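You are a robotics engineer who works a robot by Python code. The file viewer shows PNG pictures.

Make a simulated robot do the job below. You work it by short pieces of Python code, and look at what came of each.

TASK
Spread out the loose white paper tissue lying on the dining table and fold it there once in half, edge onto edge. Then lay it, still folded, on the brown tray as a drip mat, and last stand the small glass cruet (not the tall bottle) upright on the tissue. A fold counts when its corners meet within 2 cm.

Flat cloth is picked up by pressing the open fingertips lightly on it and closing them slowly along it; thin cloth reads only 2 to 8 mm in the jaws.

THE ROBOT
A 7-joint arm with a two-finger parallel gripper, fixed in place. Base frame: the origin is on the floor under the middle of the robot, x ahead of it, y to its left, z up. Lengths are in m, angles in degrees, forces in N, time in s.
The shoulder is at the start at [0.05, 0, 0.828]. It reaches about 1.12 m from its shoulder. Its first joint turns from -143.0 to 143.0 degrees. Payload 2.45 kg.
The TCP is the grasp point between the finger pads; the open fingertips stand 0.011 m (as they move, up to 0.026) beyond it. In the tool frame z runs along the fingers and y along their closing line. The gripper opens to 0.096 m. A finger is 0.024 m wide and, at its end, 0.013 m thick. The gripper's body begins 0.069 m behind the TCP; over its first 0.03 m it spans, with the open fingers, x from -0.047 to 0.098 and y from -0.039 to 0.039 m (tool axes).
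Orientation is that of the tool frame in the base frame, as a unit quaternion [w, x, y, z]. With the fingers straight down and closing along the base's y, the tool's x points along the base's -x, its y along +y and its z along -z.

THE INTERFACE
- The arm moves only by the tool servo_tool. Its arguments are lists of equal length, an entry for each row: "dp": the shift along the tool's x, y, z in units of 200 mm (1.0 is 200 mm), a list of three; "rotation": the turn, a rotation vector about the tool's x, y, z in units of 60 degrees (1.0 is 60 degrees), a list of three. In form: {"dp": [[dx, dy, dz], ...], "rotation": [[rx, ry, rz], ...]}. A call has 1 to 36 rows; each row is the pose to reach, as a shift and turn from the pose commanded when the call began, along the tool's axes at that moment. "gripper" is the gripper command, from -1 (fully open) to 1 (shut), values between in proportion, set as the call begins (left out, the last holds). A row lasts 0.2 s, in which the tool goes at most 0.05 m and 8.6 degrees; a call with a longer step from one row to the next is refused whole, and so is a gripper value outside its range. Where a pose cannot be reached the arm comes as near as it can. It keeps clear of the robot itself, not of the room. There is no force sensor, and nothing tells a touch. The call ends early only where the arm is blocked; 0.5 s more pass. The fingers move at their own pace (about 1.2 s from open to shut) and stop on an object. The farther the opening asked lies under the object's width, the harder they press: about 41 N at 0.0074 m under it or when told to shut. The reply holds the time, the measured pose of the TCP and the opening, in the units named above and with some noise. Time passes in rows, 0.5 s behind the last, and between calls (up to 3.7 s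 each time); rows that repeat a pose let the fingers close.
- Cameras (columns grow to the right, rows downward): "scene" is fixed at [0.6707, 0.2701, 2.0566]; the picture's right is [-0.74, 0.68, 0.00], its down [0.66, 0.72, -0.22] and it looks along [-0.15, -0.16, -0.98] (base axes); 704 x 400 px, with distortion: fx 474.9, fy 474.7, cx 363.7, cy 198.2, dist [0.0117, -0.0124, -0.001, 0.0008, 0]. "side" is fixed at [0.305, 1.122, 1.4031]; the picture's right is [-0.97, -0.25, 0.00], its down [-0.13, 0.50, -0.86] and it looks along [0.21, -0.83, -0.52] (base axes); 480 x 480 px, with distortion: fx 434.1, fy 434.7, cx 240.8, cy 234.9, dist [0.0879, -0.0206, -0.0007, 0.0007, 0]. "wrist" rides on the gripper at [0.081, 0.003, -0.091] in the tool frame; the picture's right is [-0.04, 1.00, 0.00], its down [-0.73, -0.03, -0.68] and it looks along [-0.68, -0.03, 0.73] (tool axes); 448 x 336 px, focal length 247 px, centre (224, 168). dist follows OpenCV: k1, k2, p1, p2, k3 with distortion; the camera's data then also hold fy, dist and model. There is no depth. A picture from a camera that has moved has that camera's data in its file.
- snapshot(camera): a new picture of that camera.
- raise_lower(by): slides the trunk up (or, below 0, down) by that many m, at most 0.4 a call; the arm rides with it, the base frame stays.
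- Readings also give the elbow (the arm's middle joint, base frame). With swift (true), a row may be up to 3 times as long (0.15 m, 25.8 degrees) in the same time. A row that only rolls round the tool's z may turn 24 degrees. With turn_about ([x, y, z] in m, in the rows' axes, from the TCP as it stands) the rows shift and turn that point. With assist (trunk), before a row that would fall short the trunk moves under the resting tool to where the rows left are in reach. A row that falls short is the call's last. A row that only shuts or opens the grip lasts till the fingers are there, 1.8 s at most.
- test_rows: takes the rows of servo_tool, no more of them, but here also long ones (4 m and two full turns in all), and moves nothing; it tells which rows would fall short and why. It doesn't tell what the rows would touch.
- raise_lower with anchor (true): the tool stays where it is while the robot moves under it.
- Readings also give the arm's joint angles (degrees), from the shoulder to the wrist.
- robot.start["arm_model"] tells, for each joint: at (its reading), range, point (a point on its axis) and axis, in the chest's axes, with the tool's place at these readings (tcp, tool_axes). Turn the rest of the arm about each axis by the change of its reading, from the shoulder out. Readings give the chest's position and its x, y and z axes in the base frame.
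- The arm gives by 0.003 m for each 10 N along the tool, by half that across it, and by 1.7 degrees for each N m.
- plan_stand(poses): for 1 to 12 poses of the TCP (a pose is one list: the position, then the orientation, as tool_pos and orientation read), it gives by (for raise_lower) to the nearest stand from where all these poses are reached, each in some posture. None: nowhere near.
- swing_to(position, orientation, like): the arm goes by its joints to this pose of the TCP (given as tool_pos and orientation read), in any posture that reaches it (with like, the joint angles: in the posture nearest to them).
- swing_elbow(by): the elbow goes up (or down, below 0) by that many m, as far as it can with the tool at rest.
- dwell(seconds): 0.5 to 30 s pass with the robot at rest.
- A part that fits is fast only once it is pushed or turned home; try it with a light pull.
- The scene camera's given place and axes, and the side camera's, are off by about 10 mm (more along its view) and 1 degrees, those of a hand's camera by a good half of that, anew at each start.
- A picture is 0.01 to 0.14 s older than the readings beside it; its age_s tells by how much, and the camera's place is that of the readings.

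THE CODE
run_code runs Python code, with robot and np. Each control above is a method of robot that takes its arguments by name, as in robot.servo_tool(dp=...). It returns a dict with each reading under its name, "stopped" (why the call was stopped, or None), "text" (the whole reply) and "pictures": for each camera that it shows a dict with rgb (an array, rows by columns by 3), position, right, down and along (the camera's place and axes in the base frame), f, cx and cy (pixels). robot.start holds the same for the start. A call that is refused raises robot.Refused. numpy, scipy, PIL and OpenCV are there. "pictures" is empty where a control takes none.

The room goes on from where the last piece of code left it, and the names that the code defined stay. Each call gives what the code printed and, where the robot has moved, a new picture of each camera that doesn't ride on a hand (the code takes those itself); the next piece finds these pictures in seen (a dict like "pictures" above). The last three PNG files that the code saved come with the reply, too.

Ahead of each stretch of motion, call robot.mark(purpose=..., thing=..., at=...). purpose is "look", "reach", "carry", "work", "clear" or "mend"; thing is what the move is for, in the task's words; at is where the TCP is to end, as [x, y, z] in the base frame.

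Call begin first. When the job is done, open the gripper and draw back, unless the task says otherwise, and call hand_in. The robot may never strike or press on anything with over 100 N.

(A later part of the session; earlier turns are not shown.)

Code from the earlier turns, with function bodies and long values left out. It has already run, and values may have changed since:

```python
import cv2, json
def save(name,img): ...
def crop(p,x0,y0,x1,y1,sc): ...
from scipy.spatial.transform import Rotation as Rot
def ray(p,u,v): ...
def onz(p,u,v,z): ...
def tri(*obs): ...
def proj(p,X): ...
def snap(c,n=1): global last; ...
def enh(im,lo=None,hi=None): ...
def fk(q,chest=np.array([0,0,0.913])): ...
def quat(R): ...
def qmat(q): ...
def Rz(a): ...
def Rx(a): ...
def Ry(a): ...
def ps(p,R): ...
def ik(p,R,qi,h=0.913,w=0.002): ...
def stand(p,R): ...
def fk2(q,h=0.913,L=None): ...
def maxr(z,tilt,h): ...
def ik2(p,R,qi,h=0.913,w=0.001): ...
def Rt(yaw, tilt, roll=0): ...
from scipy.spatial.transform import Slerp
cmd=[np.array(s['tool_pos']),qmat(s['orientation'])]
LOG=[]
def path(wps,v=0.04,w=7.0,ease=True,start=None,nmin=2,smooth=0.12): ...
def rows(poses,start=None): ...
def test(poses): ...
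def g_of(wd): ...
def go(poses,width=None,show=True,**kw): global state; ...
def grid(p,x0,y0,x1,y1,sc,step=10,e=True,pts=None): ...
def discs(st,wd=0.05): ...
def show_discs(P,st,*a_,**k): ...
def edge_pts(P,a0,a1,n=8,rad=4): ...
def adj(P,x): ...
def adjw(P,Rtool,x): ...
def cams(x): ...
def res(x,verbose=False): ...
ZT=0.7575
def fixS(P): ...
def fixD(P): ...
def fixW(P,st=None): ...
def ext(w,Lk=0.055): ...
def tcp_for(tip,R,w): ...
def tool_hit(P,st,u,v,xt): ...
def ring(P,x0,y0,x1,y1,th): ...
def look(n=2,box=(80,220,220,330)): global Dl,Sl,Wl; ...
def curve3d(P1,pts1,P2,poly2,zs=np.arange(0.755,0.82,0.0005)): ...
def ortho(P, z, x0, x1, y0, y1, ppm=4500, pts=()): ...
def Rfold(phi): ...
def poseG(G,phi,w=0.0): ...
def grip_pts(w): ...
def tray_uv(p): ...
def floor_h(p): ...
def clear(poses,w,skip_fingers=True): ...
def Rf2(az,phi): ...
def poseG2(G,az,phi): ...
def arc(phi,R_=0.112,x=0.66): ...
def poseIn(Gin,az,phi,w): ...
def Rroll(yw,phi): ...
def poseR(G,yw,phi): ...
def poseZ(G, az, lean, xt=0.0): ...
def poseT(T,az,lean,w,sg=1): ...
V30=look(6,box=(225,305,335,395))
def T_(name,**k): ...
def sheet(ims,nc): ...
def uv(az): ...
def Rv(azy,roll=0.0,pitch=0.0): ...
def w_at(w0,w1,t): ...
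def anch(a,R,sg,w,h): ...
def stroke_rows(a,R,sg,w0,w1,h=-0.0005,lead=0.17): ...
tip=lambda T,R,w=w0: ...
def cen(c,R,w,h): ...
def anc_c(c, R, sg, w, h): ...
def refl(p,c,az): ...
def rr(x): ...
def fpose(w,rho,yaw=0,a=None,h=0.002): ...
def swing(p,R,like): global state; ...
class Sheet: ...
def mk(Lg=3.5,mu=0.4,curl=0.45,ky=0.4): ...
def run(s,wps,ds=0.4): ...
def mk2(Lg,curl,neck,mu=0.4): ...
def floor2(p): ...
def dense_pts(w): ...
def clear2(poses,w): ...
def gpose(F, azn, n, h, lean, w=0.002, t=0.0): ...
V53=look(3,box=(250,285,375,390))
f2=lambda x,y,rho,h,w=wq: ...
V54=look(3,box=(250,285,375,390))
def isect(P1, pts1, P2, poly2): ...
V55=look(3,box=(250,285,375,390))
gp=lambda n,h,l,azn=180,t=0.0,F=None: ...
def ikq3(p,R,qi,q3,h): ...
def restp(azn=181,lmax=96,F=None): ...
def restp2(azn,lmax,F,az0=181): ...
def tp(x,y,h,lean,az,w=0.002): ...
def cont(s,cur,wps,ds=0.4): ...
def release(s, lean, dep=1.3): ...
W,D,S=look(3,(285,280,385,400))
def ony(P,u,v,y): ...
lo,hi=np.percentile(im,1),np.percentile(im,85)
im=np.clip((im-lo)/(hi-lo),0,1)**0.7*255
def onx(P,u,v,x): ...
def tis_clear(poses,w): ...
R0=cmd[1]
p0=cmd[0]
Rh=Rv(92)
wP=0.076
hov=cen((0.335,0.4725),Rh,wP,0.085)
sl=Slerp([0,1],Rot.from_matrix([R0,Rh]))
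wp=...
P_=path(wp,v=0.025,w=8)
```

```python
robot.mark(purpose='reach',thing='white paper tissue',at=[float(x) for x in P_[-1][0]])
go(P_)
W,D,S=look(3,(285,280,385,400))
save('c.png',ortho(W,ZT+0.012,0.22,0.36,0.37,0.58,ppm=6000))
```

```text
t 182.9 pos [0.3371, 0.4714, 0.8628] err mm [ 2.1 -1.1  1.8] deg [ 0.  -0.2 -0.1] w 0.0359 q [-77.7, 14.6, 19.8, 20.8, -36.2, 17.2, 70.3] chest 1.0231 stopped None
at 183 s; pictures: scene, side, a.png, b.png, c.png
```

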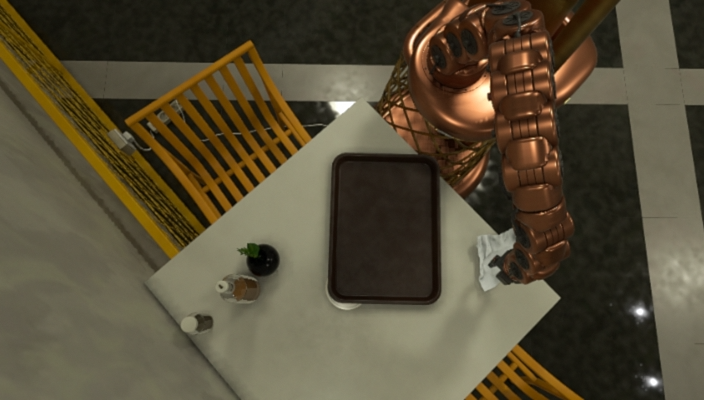

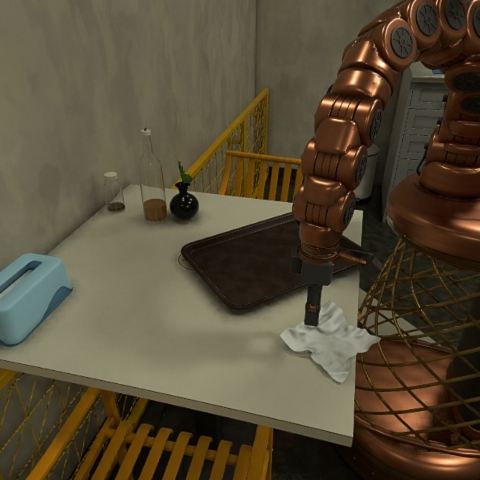

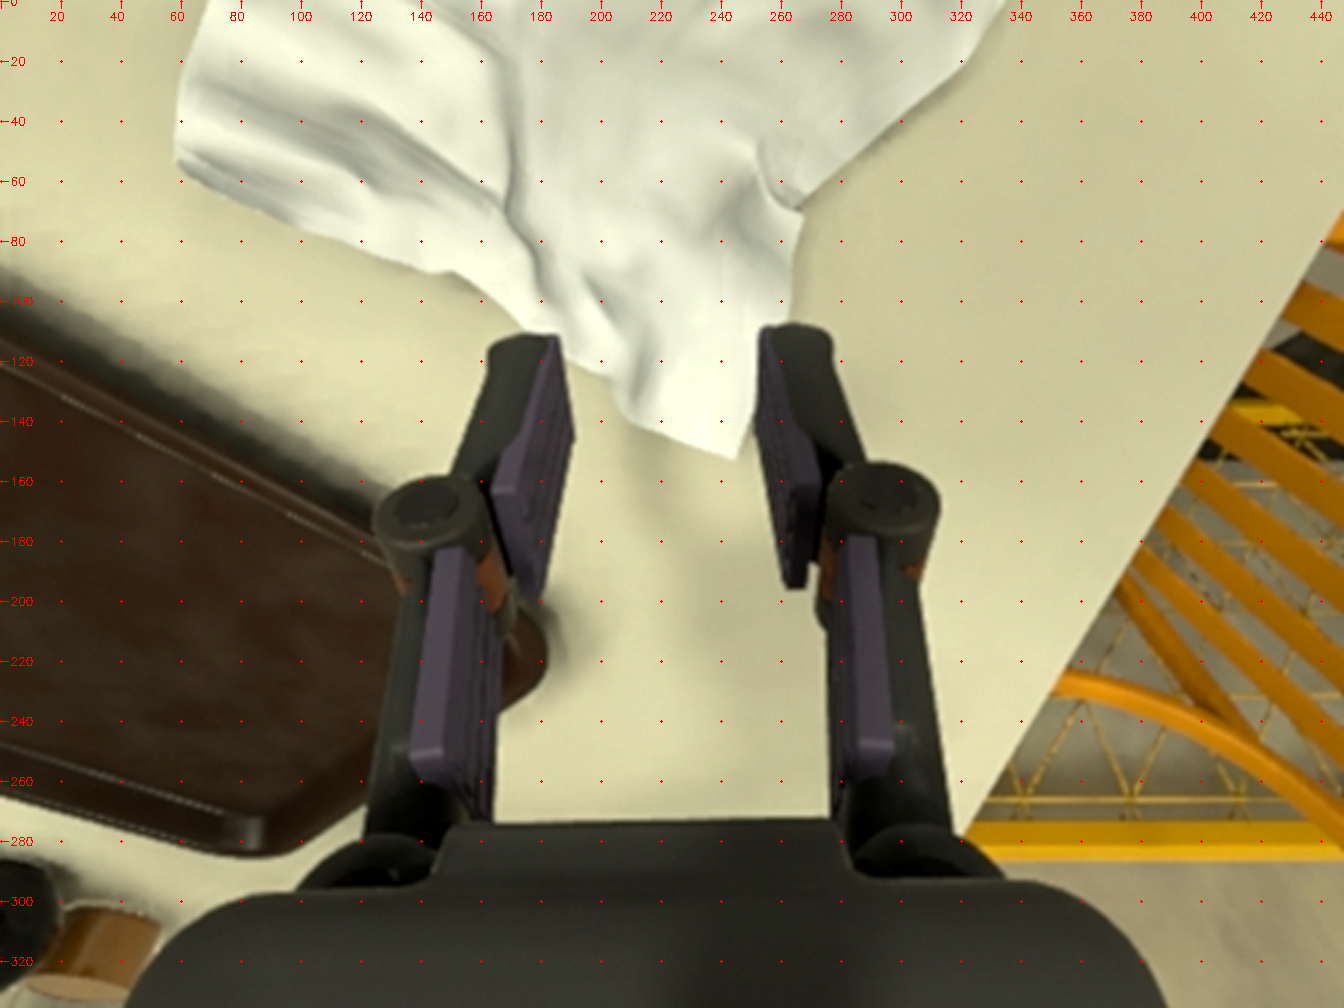

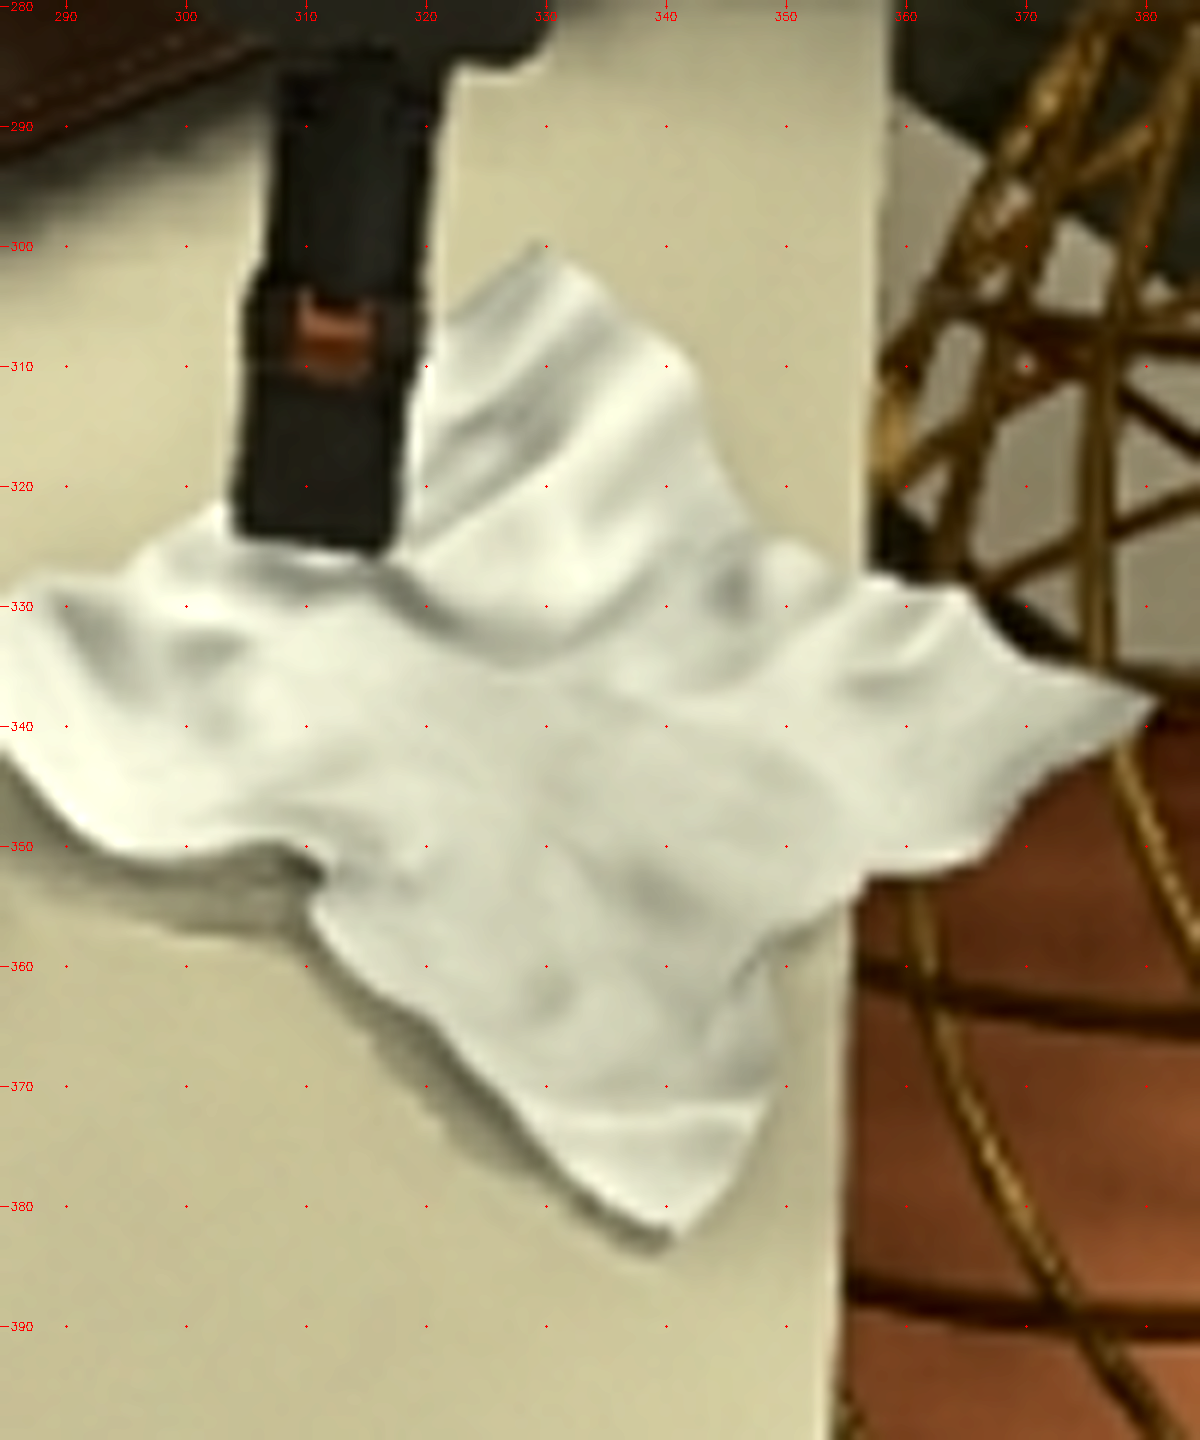

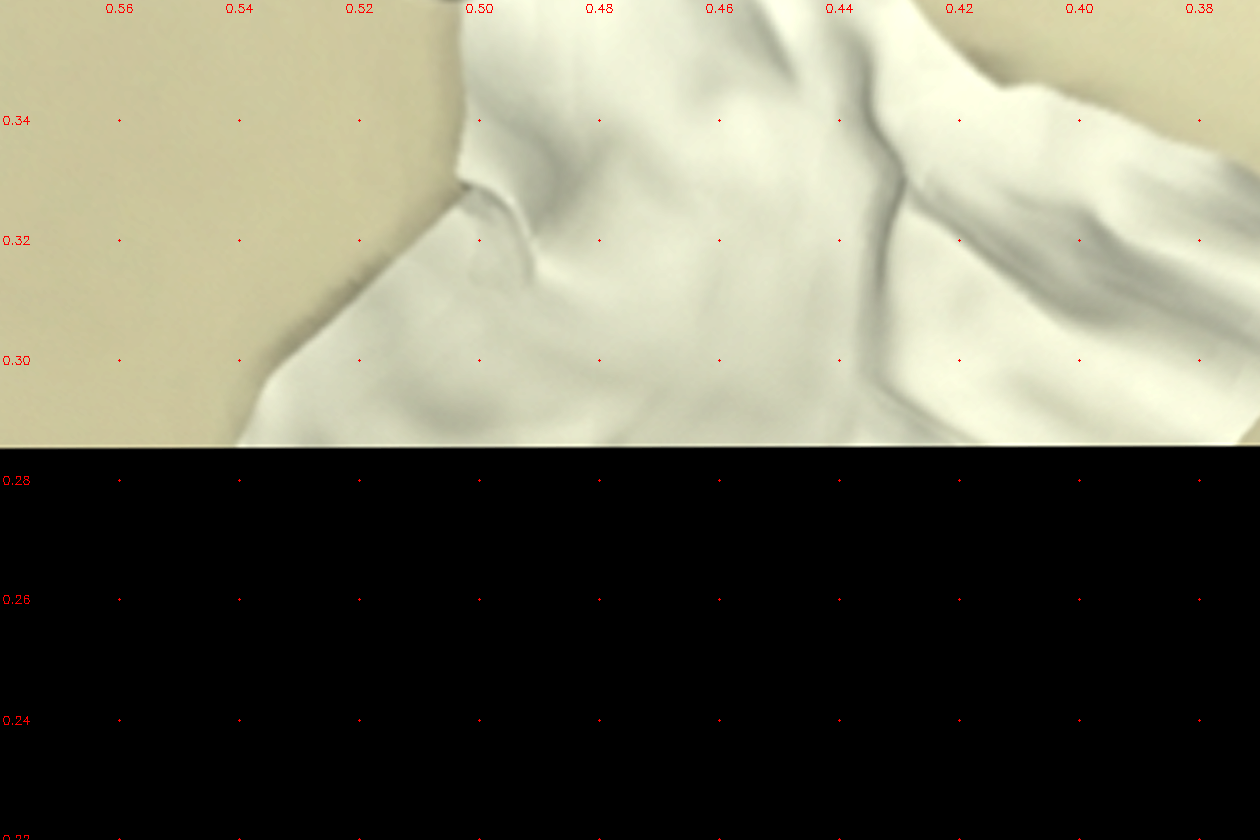

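```python
V58=(W,D,S)
names=sorted([k for k in globals() if k[0]=='V' and k[1:].isdigit()],key=lambda s:int(s[1:]))
print(names)
print(type(V30),[type(x) for x in V30] if not isinstance(V30,dict) else V30.keys())
for i,l in enumerate(LOG):
    R=l[1];print(i,np.round(l[0],3),'h',round((l[0][2]-ZT)*1000),'w',l[4],'z',R[:,2].round(2),'y',R[:,1].round(2))
```

```text
['V5', 'V6', 'V7', 'V8', 'V9', 'V10', 'V11', 'V12', 'V13', 'V14', 'V15', 'V16', 'V17', 'V18', 'V19', 'V20', 'V21', 'V22', 'V23', 'V24', 'V25', 'V26', 'V27', 'V28', 'V29', 'V30', 'V31', 'V32', 'V33', 'V34', 'V35', 'V36', 'V37', 'V38', 'V39', 'V40', 'V41', 'V42', 'V43', 'V44', 'V45', 'V46', 'V47', 'V48', 'V49', 'V50', 'V51', 'V52', 'V53', 'V54', 'V55', 'V56', 'V57', 'V58']
<class 'tuple'> [<class 'dict'>, <class 'dict'>, <class 'dict'>]
0 [0.555 0.08  1.03 ] h 273 w 0.0961 z [ 0.05  0.   -1.  ] y [0. 1. 0.]
1 [0.65  0.345 0.89 ] h 133 w 0.0961 z [ 0.1   0.   -0.99] y [0. 1. 0.]
2 [0.696 0.383 0.803] h 45 w 0.0045 z [ 0.17  0.   -0.98] y [0. 1. 0.]
3 [0.696 0.383 0.787] h 29 w 0.0045 z [ 0.17  0.   -0.98] y [0. 1. 0.]
4 [0.696 0.383 0.786] h 28 w 0.0553 z [ 0.17  0.   -0.98] y [0. 1. 0.]
5 [0.698 0.383 0.777] h 20 w 0.0883 z [ 0.17  0.   -0.98] y [0. 1. 0.]
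6 [0.715 0.415 0.835] h 78 w 0.0883 z [ 0.31 -0.03 -0.95] y [ 0.09  1.   -0.  ]
7 [0.723 0.32  0.787] h 30 w 0.0064 z [ 0.    0.12 -0.99] y [-1.  0.  0.]
8 [0.723 0.318 0.783] h 26 w 0.0597 z [ 0.    0.12 -0.99] y [-1.  0.  0.]
9 [0.723 0.32  0.772] h 15 w 0.0954 z [ 0.    0.12 -0.99] y [-1.  0.  0.]
10 [0.72  0.335 0.825] h 68 w 0.0944 z [ 0.03  0.12 -0.99] y [-0.98  0.21  0.  ]
11 [0.718 0.443 0.788] h 31 w 0.0543 z [ 0.33 -0.02 -0.95] y [0.05 1.   0.  ]
12 [0.718 0.425 0.787] h 29 w 0.0543 z [ 0.33 -0.02 -0.95] y [0.05 1.   0.  ]
13 [0.718 0.427 0.79 ] h 32 w 0.0315 z [ 0.33 -0.02 -0.95] y [0.05 1.   0.  ]
14 [0.718 0.429 0.79 ] h 32 w 0.0141 z [ 0.33 -0.02 -0.95] y [0.05 1.   0.  ]
15 [0.718 0.429 0.79 ] h 32 w 0.0016 z [ 0.33 -0.02 -0.95] y [0.05 1.   0.  ]
16 [0.712 0.345 0.823] h 65 w 0.0016 z [ 0.37  0.61 -0.7 ] y [0.03 0.74 0.67]
17 [0.718 0.434 0.808] h 50 w 0.0016 z [ 0.39  0.84 -0.38] y [0.01 0.41 0.91]
18 [0.717 0.397 0.803] h 46 w 0.0016 z [ 0.39  0.85 -0.35] y [0.01 0.37 0.93]
19 [0.662 0.439 0.901] h 144 w 0.0016 z [ 0.51  0.84 -0.16] y [0.02 0.17 0.98]
20 [0.661 0.433 0.83 ] h 73 w 0.0016 z [ 0.51  0.84 -0.19] y [0.03 0.21 0.98]
21 [0.642 0.464 0.888] h 130 w 0.0016 z [0.51 0.84 0.19] y [-0.06 -0.18  0.98]
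22 [0.641 0.423 0.845] h 88 w 0.0016 z [ 0.51  0.86 -0.01] y [-0.01  0.02  1.  ]
23 [0.664 0.372 0.8  ] h 43 w 0.0016 z [ 0.42  0.74 -0.52] y [0.05 0.56 0.83]
24 [0.643 0.335 0.839] h 81 w 0.0197 z [ 0.41  0.64 -0.65] y [0.07 0.69 0.72]
25 [0.665 0.389 0.802] h 44 w 0.0016 z [ 0.39  0.54 -0.74] y [0.08 0.78 0.62]
26 [0.67  0.385 0.801] h 43 w 0.0561 z [ 0.35  0.16 -0.92] y [0.1  0.97 0.21]
27 [0.64  0.435 0.845] h 87 w 0.0636 z [ 0.07 -0.   -1.  ] y [-0.  1. -0.]
28 [0.661 0.442 0.782] h 25 w 0.0601 z [ 0.12  0.   -0.99] y [-0.03  1.    0.  ]
29 [0.661 0.442 0.786] h 28 w 0.044 z [ 0.12  0.   -0.99] y [-0.03  1.    0.  ]
30 [0.661 0.442 0.793] h 36 w 0.0318 z [ 0.12  0.   -0.99] y [-0.03  1.    0.  ]
31 [0.661 0.442 0.802] h 44 w 0.0174 z [ 0.12  0.   -0.99] y [-0.03  1.    0.  ]
32 [0.661 0.442 0.845] h 87 w 0.0092 z [ 0.12  0.   -0.99] y [-0.03  1.    0.  ]
33 [0.661 0.442 0.807] h 49 w 0.0092 z [ 0.12  0.   -0.99] y [-0.03  1.    0.  ]
34 [0.635 0.442 0.85 ] h 93 w 0.0754 z [ 0.07  0.   -1.  ] y [-0.03  1.    0.  ]
35 [0.668 0.442 0.794] h 37 w 0.0754 z [ 0.24  0.01 -0.97] y [-0.03  1.    0.  ]
36 [0.668 0.442 0.794] h 37 w 0.0014 z [ 0.24  0.01 -0.97] y [-0.03  1.    0.  ]
37 [0.62  0.45  0.851] h 93 w 0.0014 z [ 0.2   0.19 -0.96] y [-0.94  0.32 -0.14]
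38 [0.576 0.426 0.84 ] h 83 w 0.0014 z [ 0.57  0.8  -0.2 ] y [-0.16 -0.13 -0.98]
39 [0.381 0.522 0.793] h 36 w 0.0014 z [-0.16  0.92 -0.36] y [ 0.06 -0.35 -0.93]
40 [0.388 0.481 0.836] h 78 w 0.0795 z [-0.09  0.54 -0.84] y [ 0.15 -0.83 -0.54]
41 [0.388 0.544 0.782] h 25 w 0.0027 z [ 0.   -0.01 -1.  ] y [ 0.37 -0.93  0.01]
42 [0.403 0.505 0.773] h 16 w 0.0886 z [ 0.   -0.01 -1.  ] y [ 0.37 -0.93  0.01]
43 [0.41 0.52 0.84] h 82 w 0.0876 z [ 0.  0. -1.] y [-0.26 -0.97 -0.  ]
44 [0.411 0.508 0.785] h 27 w 0.0205 z [ 0.    0.01 -1.  ] y [-0.37 -0.93 -0.01]
45 [0.415 0.52  0.783] h 26 w 0.0449 z [ 0.    0.01 -1.  ] y [-0.37 -0.93 -0.01]
46 [0.424 0.541 0.772] h 14 w 0.0903 z [ 0.    0.01 -1.  ] y [-0.37 -0.93 -0.01]
47 [0.425 0.543 0.769] h 11 w 0.0961 z [ 0.    0.01 -1.  ] y [-0.37 -0.93 -0.01]
48 [0.385 0.52  0.845] h 88 w 0.0958 z [ 0.  0. -1.] y [ 0.79 -0.62  0.  ]
49 [0.368 0.513 0.784] h 26 w 0.0028 z [-0.01  0.   -1.  ] y [ 0.85 -0.53 -0.01]
50 [0.353 0.522 0.784] h 26 w 0.0388 z [-0.01  0.   -1.  ] y [ 0.85 -0.53 -0.01]
51 [0.354 0.521 0.786] h 28 w 0.0382 z [-0.06  0.04 -1.  ] y [ 0.85 -0.53 -0.07]
52 [0.342 0.529 0.781] h 24 w 0.0654 z [-0.03  0.02 -1.  ] y [ 0.85 -0.53 -0.04]
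53 [0.342 0.529 0.78 ] h 23 w 0.0648 z [-0.01  0.01 -1.  ] y [ 0.85 -0.53 -0.01]
54 [0.348 0.525 0.783] h 26 w 0.0486 z [-0.01  0.   -1.  ] y [ 0.85 -0.53 -0.01]
55 [0.375 0.505 0.86 ] h 103 w 0.0484 z [-0. -0. -1.] y [ 0.47 -0.88 -0.  ]
56 [0.384 0.554 0.782] h 25 w 0.0488 z [ 0.  0. -1.] y [-0.87 -0.48  0.  ]
57 [0.384 0.554 0.779] h 22 w 0.0687 z [ 0.  0. -1.] y [-0.87 -0.48  0.  ]
58 [0.425 0.497 0.855] h 98 w 0.0682 z [ 0.  0. -1.] y [ 0.45 -0.89  0.  ]
59 [0.413 0.575 0.785] h 28 w 0.0064 z [ 0.02  0.07 -1.  ] y [-0.27 -0.96 -0.07]
60 [0.406 0.577 0.785] h 27 w 0.0469 z [ 0.01  0.05 -1.  ] y [-0.28 -0.96 -0.05]
61 [0.399 0.567 0.783] h 25 w 0.0466 z [ 0.  0. -1.] y [-0.28 -0.96  0.  ]
62 [0.399 0.567 0.785] h 27 w 0.0336 z [ 0.  0. -1.] y [-0.28 -0.96  0.  ]
63 [0.412 0.472 0.865] h 108 w 0.0336 z [ 0.  0. -1.] y [ 0.54 -0.84  0.  ]
64 [0.414 0.465 0.778] h 20 w 0.0803 z [ 0.01 -0.02 -1.  ] y [-0.57  0.82 -0.03]
65 [0.406 0.477 0.789] h 32 w 0.0612 z [ 0.12 -0.17 -0.98] y [-0.56  0.8  -0.21]
66 [0.401 0.484 0.791] h 34 w 0.0456 z [ 0.15 -0.21 -0.97] y [-0.55  0.79 -0.26]
67 [0.37  0.482 0.781] h 24 w 0.0679 z [ 0.05  0.   -1.  ] y [-1.    0.   -0.05]
68 [0.374 0.465 0.8  ] h 43 w 0.0676 z [-0.47  0.   -0.88] y [-0.88 -0.    0.47]
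69 [0.401 0.465 0.788] h 30 w 0.006 z [-0.44  0.   -0.9 ] y [-0.9   0.    0.44]
70 [0.317 0.465 0.829] h 71 w 0.0016 z [ 0.93  0.02 -0.37] y [-0.37 -0.01 -0.93]
71 [0.267 0.461 0.796] h 39 w 0.0016 z [ 0.98 -0.19  0.05] y [ 0.05 -0.01 -1.  ]
72 [0.251 0.461 0.784] h 26 w 0.0016 z [ 0.94 -0.18 -0.29] y [-0.29  0.06 -0.96]
73 [0.251 0.459 0.784] h 26 w 0.0016 z [ 0.95 -0.13 -0.29] y [-0.29  0.04 -0.96]
74 [0.256 0.459 0.8  ] h 43 w 0.0359 z [ 0.95 -0.13 -0.29] y [-0.29  0.04 -0.96]
75 [0.335 0.472 0.861] h 103 w 0.0359 z [-0.  0. -1.] y [-0.03  1.    0.  ]
at 183 s; pictures: none, as the robot has not moved
```

```python
def getv(V,c):
    for P in (V if not isinstance(V,dict) else V.values()):
        if isinstance(P,dict) and 'rgb' in P and P['rgb'].shape[:2]=={'D':(480,480),'W':(336,448),'S':(400,704)}[c]: return P
def sheet_of(ns,c,fn,cols=6):
    tiles=[]
    for n in ns:
        P=getv(globals()[n],c)
        if P is None: t=np.zeros((220,250,3),np.uint8)
        elif c=='D':
            cx=150 if int(n[1:])<=27 else 290
            g=P['rgb'].astype(float);m=(g.min(2)>150)&(g[...,2]>g[...,0]-14);m[:200]=0;m[:,:70]=0
            ys,xs=np.nonzero(m);cx,cy=(int(np.median(xs)),int(np.median(ys))) if len(xs)>30 else (cx,300)
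            x0=min(max(cx-62,0),355);y0=min(max(cy-60,0),370)
            t=cv2.resize(P['rgb'][y0:y0+110,x0:x0+125],(250,220),interpolation=cv2.INTER_CUBIC)
        else: t=cv2.resize(P['rgb'],(293,220))[:,21:271]
        t=np.ascontiguousarray(t);cv2.putText(t,n,(4,18),0,0.6,(255,0,0),2);tiles.append(t)
    while len(tiles)%cols: tiles.append(np.zeros_like(tiles[0]))
    save(fn,np.vstack([np.hstack(tiles[i:i+cols]) for i in range(0,len(tiles),cols)]))
sheet_of(names[:30],'D','a.png');sheet_of(names[:30],'W','b.png');sheet_of(names[30:],'D','c.png')
```

```text
at 183 s; pictures: a.png, b.png, c.png
```

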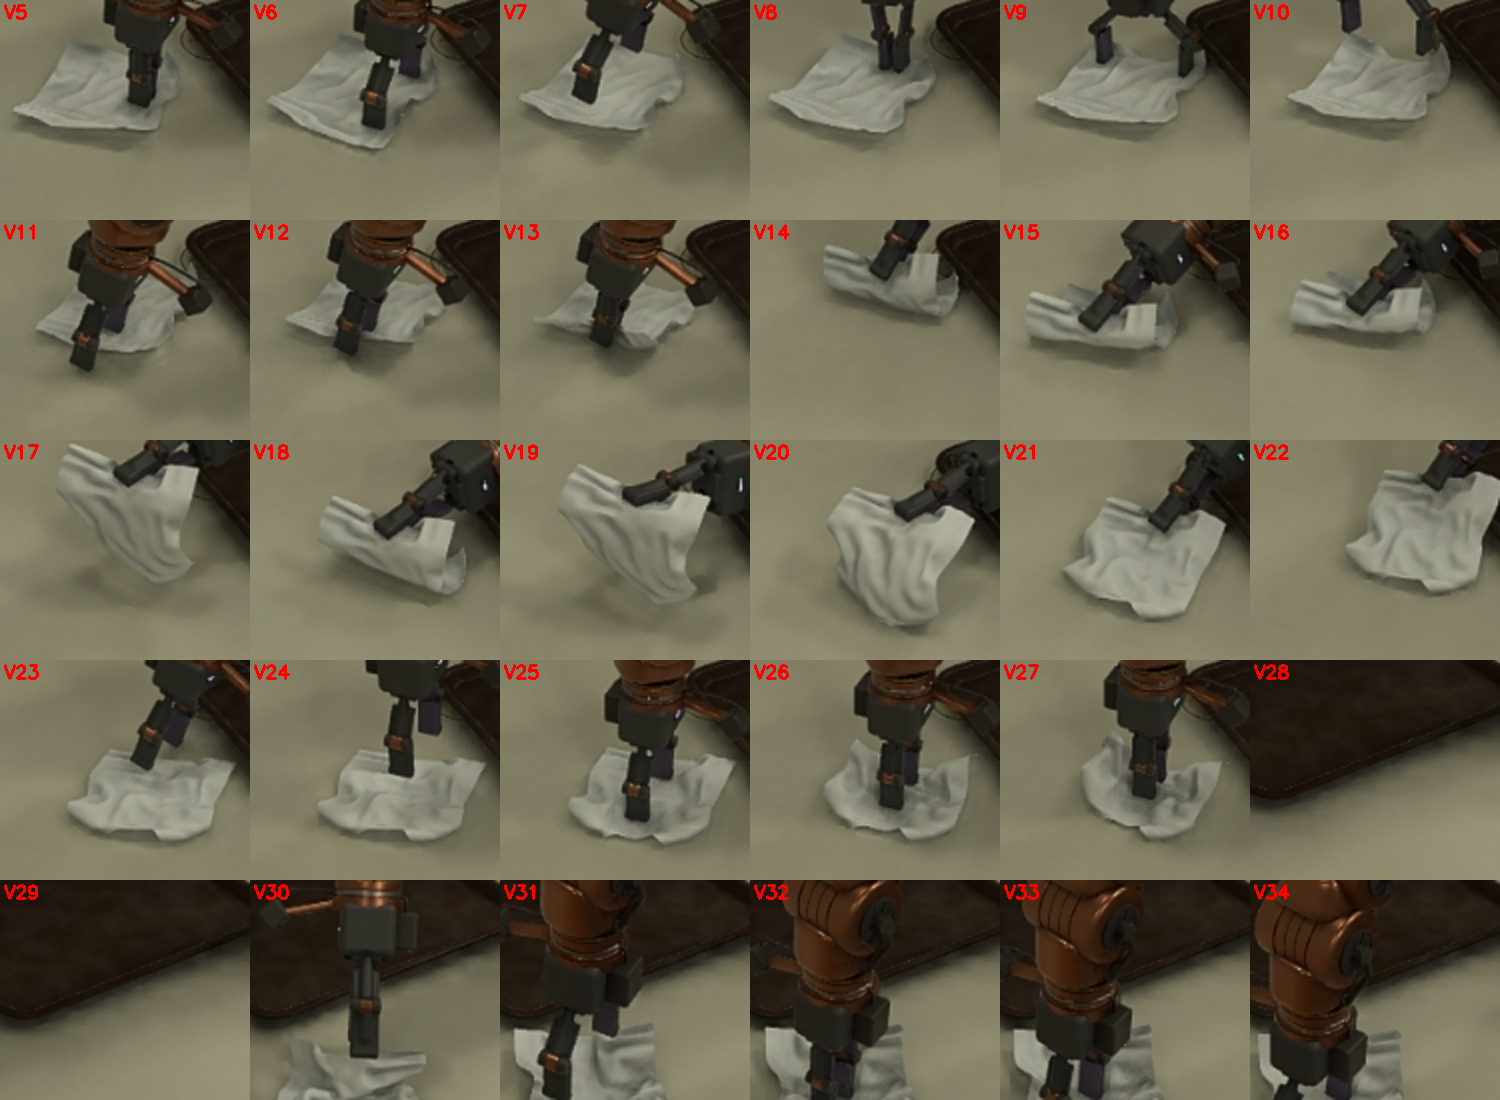

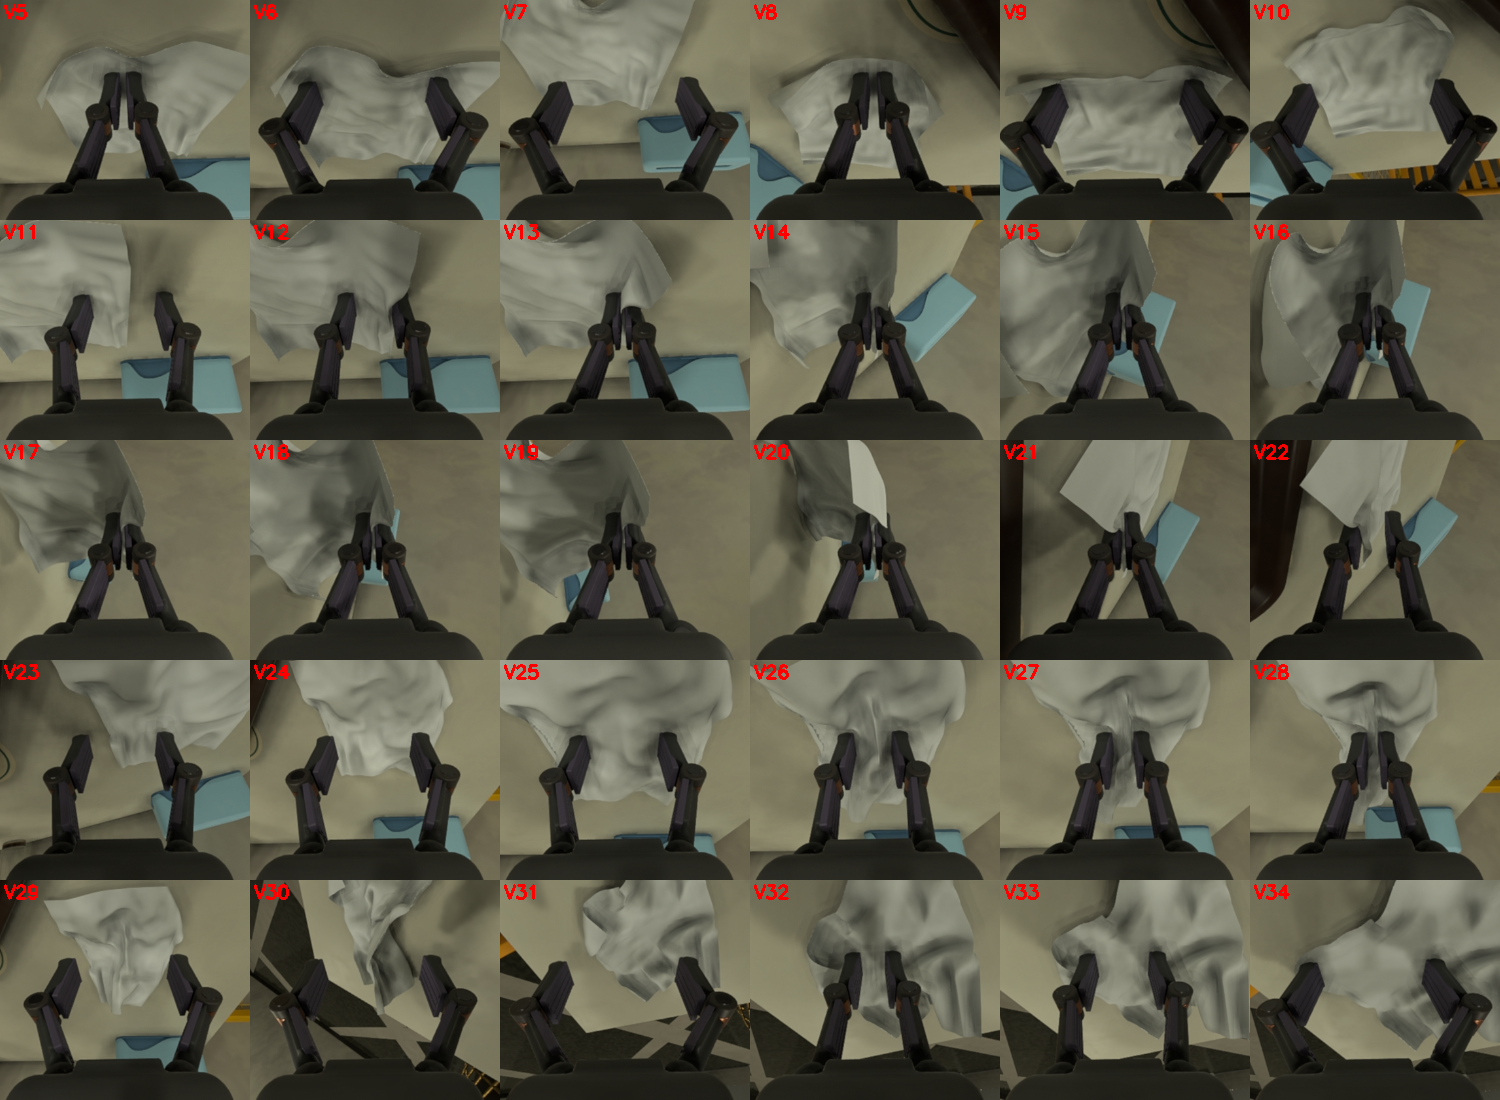

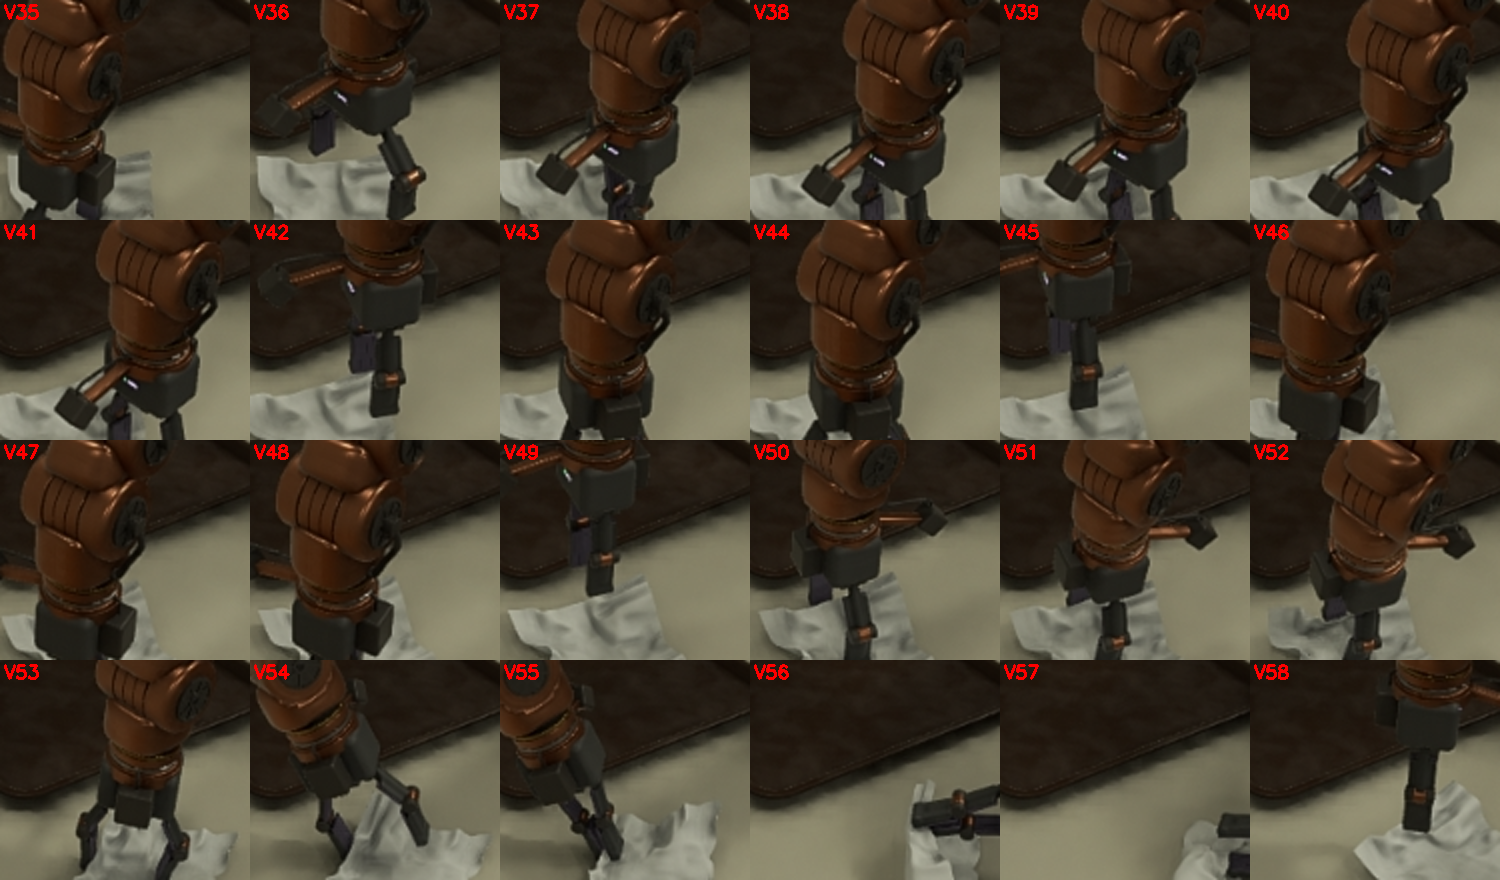

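```python
save('a.png',grid(S,460,215,540,305,13,step=10))
save('b.png',grid(D,270,290,390,390,11,step=10))
save('c.png',ortho(D,ZT+0.01,0.19,0.41,0.33,0.58,ppm=5000))
```

```text
at 183 s; pictures: a.png, b.png, c.png
```

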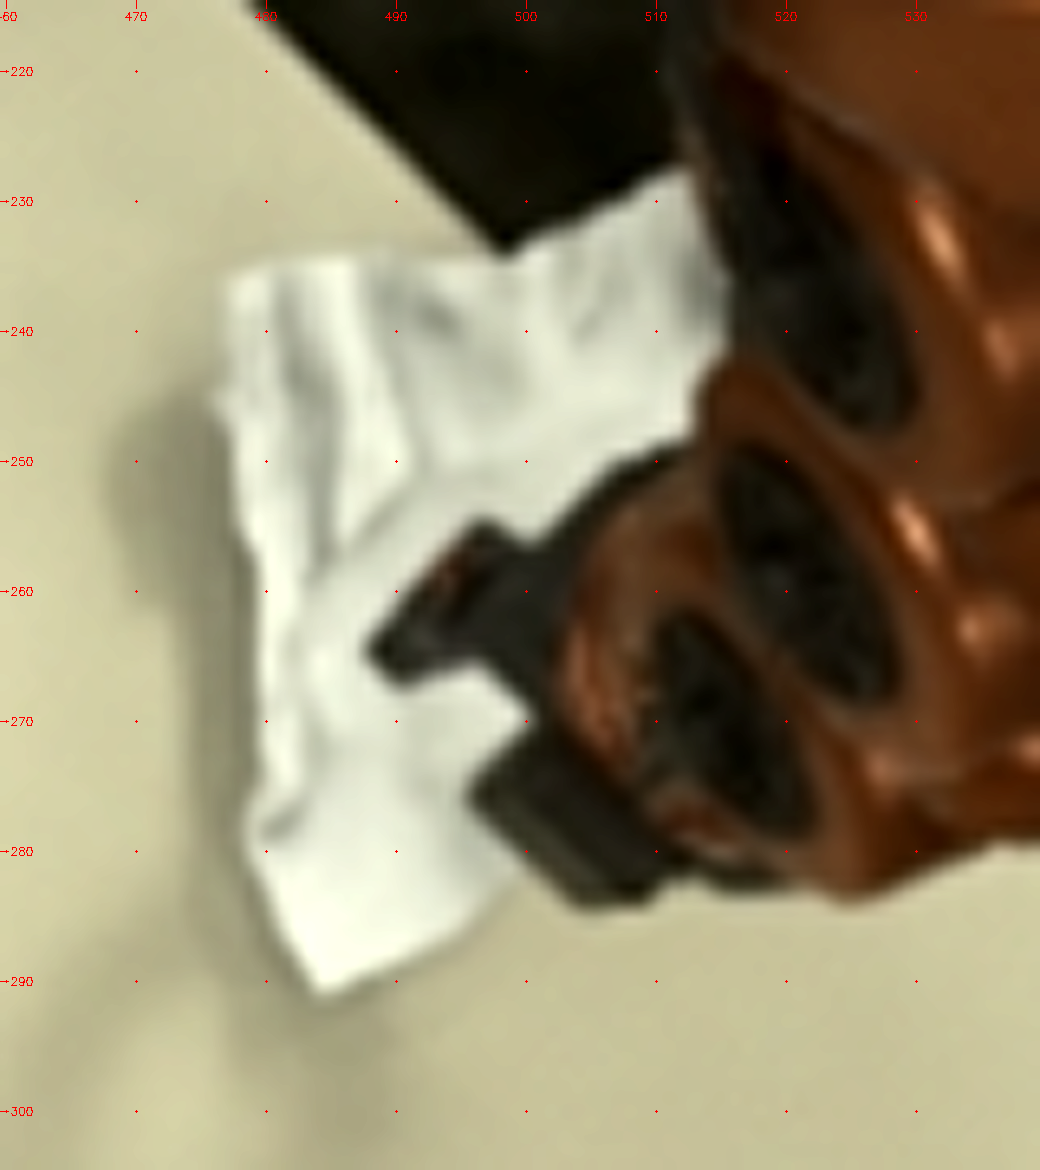

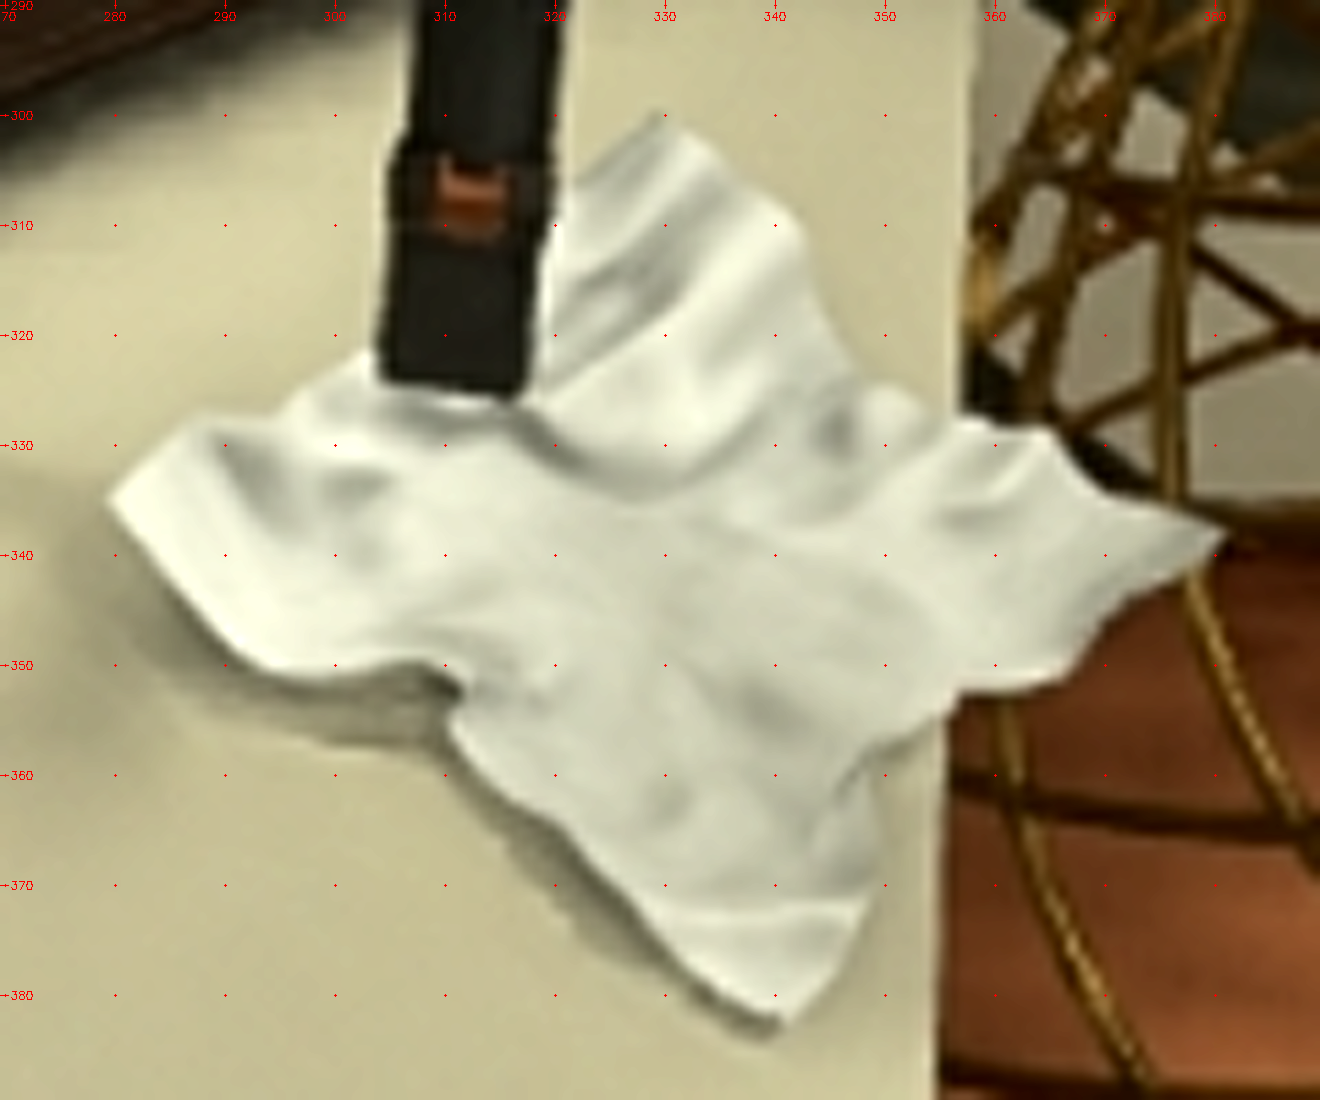

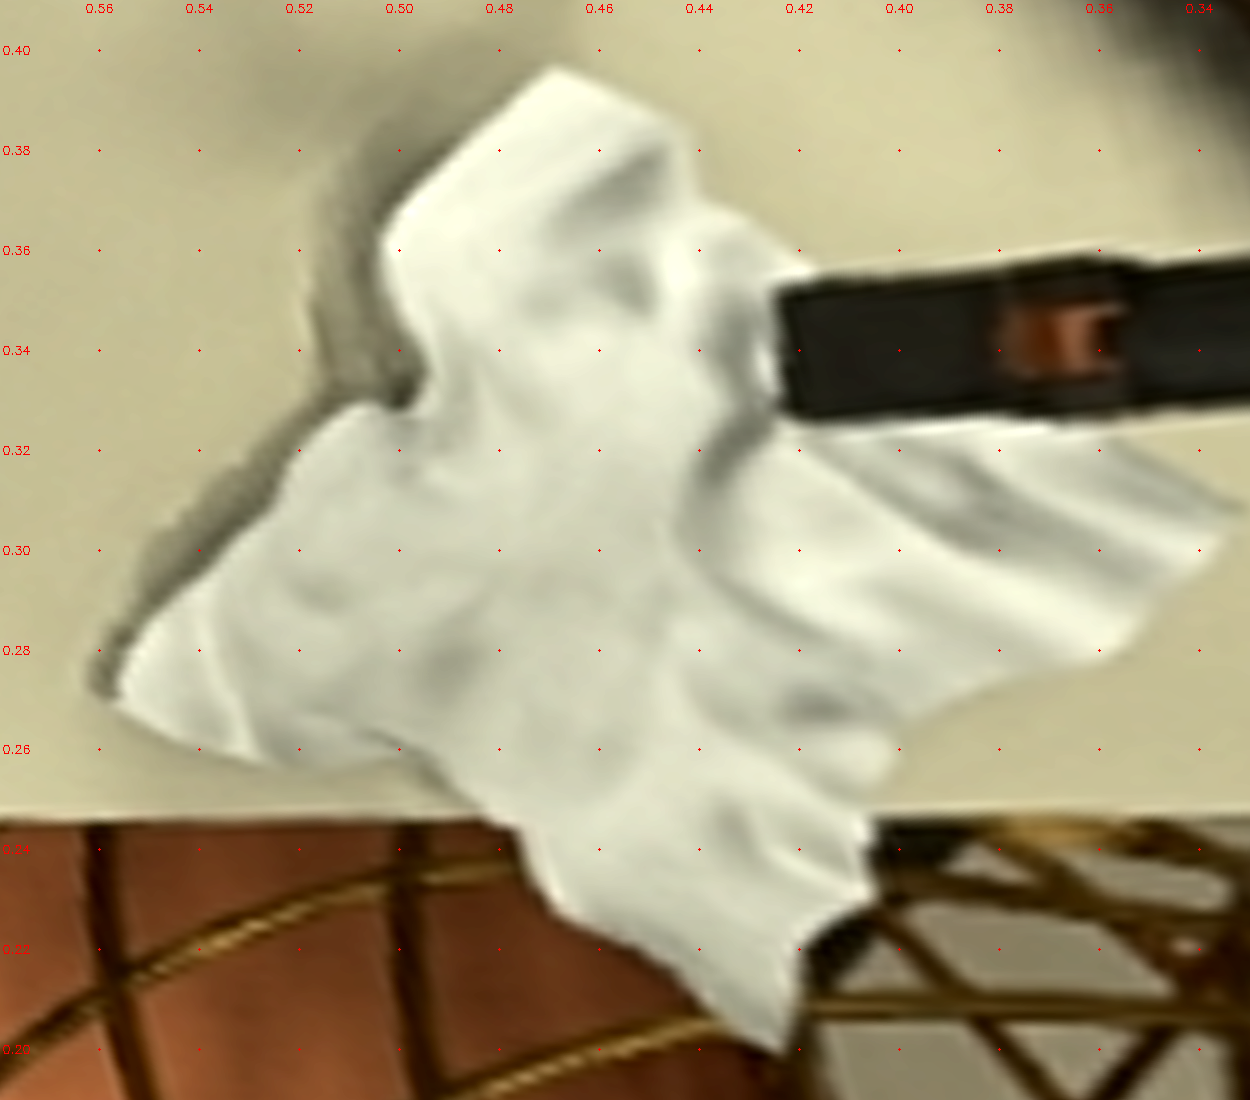

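```python
A=T_('A',W=(58,53),D=(329.5,299.7),S=(477,236.5))
B=T_('B',W=(245,152),D=(279.5,335),S=(484.5,291))
T_('ABk',W=(210,139),D=(287,327.5),S=(478.5,279))
T_('AB2',W=(203,126),D=(294.5,327.5))
T_('AB3',W=(150,90),S=(479,258))
T_('BChump',W=(266,69),D=(310.5,355))
T_('BChump2',W=(255,58),D=(308,349.5))
T_('BC3',W=(322,20),D=(328,373))
print('C',onz(D,341,382.5,ZT+0.003),'D',onz(D,381,338,ZT+0.01),onz(D,381,338,ZT+0.02))
def view3(V,fn,box=(255,280,395,400)):
    save(fn,grid(getv(V,'D'),*box,9,step=10))
view3(V53,'a.png');view3(V55,'b.png')
save('c.png',np.hstack([cv2.resize(enh(getv(V,'W')['rgb']),None,fx=1.5,fy=1.5) for V in (V53,V54,V55)]))
```

```text
A [0.3071 0.374  0.8023] h 45 [0.4 0.5 0.3]
B [0.3932 0.4903 0.788 ] h 30 [0.7 0.4 0.4]
ABk [0.3824 0.4593 0.7829] h 25 [0.8 1.2 1.7]
AB2 [0.3695 0.4547 0.7821] h 25 [1.2 1.2]
AB3 [0.3391 0.4188 0.7844] h 27 [1.5 1.5]
BChump [0.33   0.5037 0.7646] h 7 [0.7 0.7]
BChump2 [0.3297 0.4932 0.7633] h 6 [6.4 6.4]
BC3 [0.2955 0.538  0.764 ] h 6 [2.4 2.4]
C [0.2688 0.5511 0.7605] D [0.1992 0.4244 0.7675] [0.2008 0.4354 0.7775]
at 183 s; pictures: a.png, b.png
```

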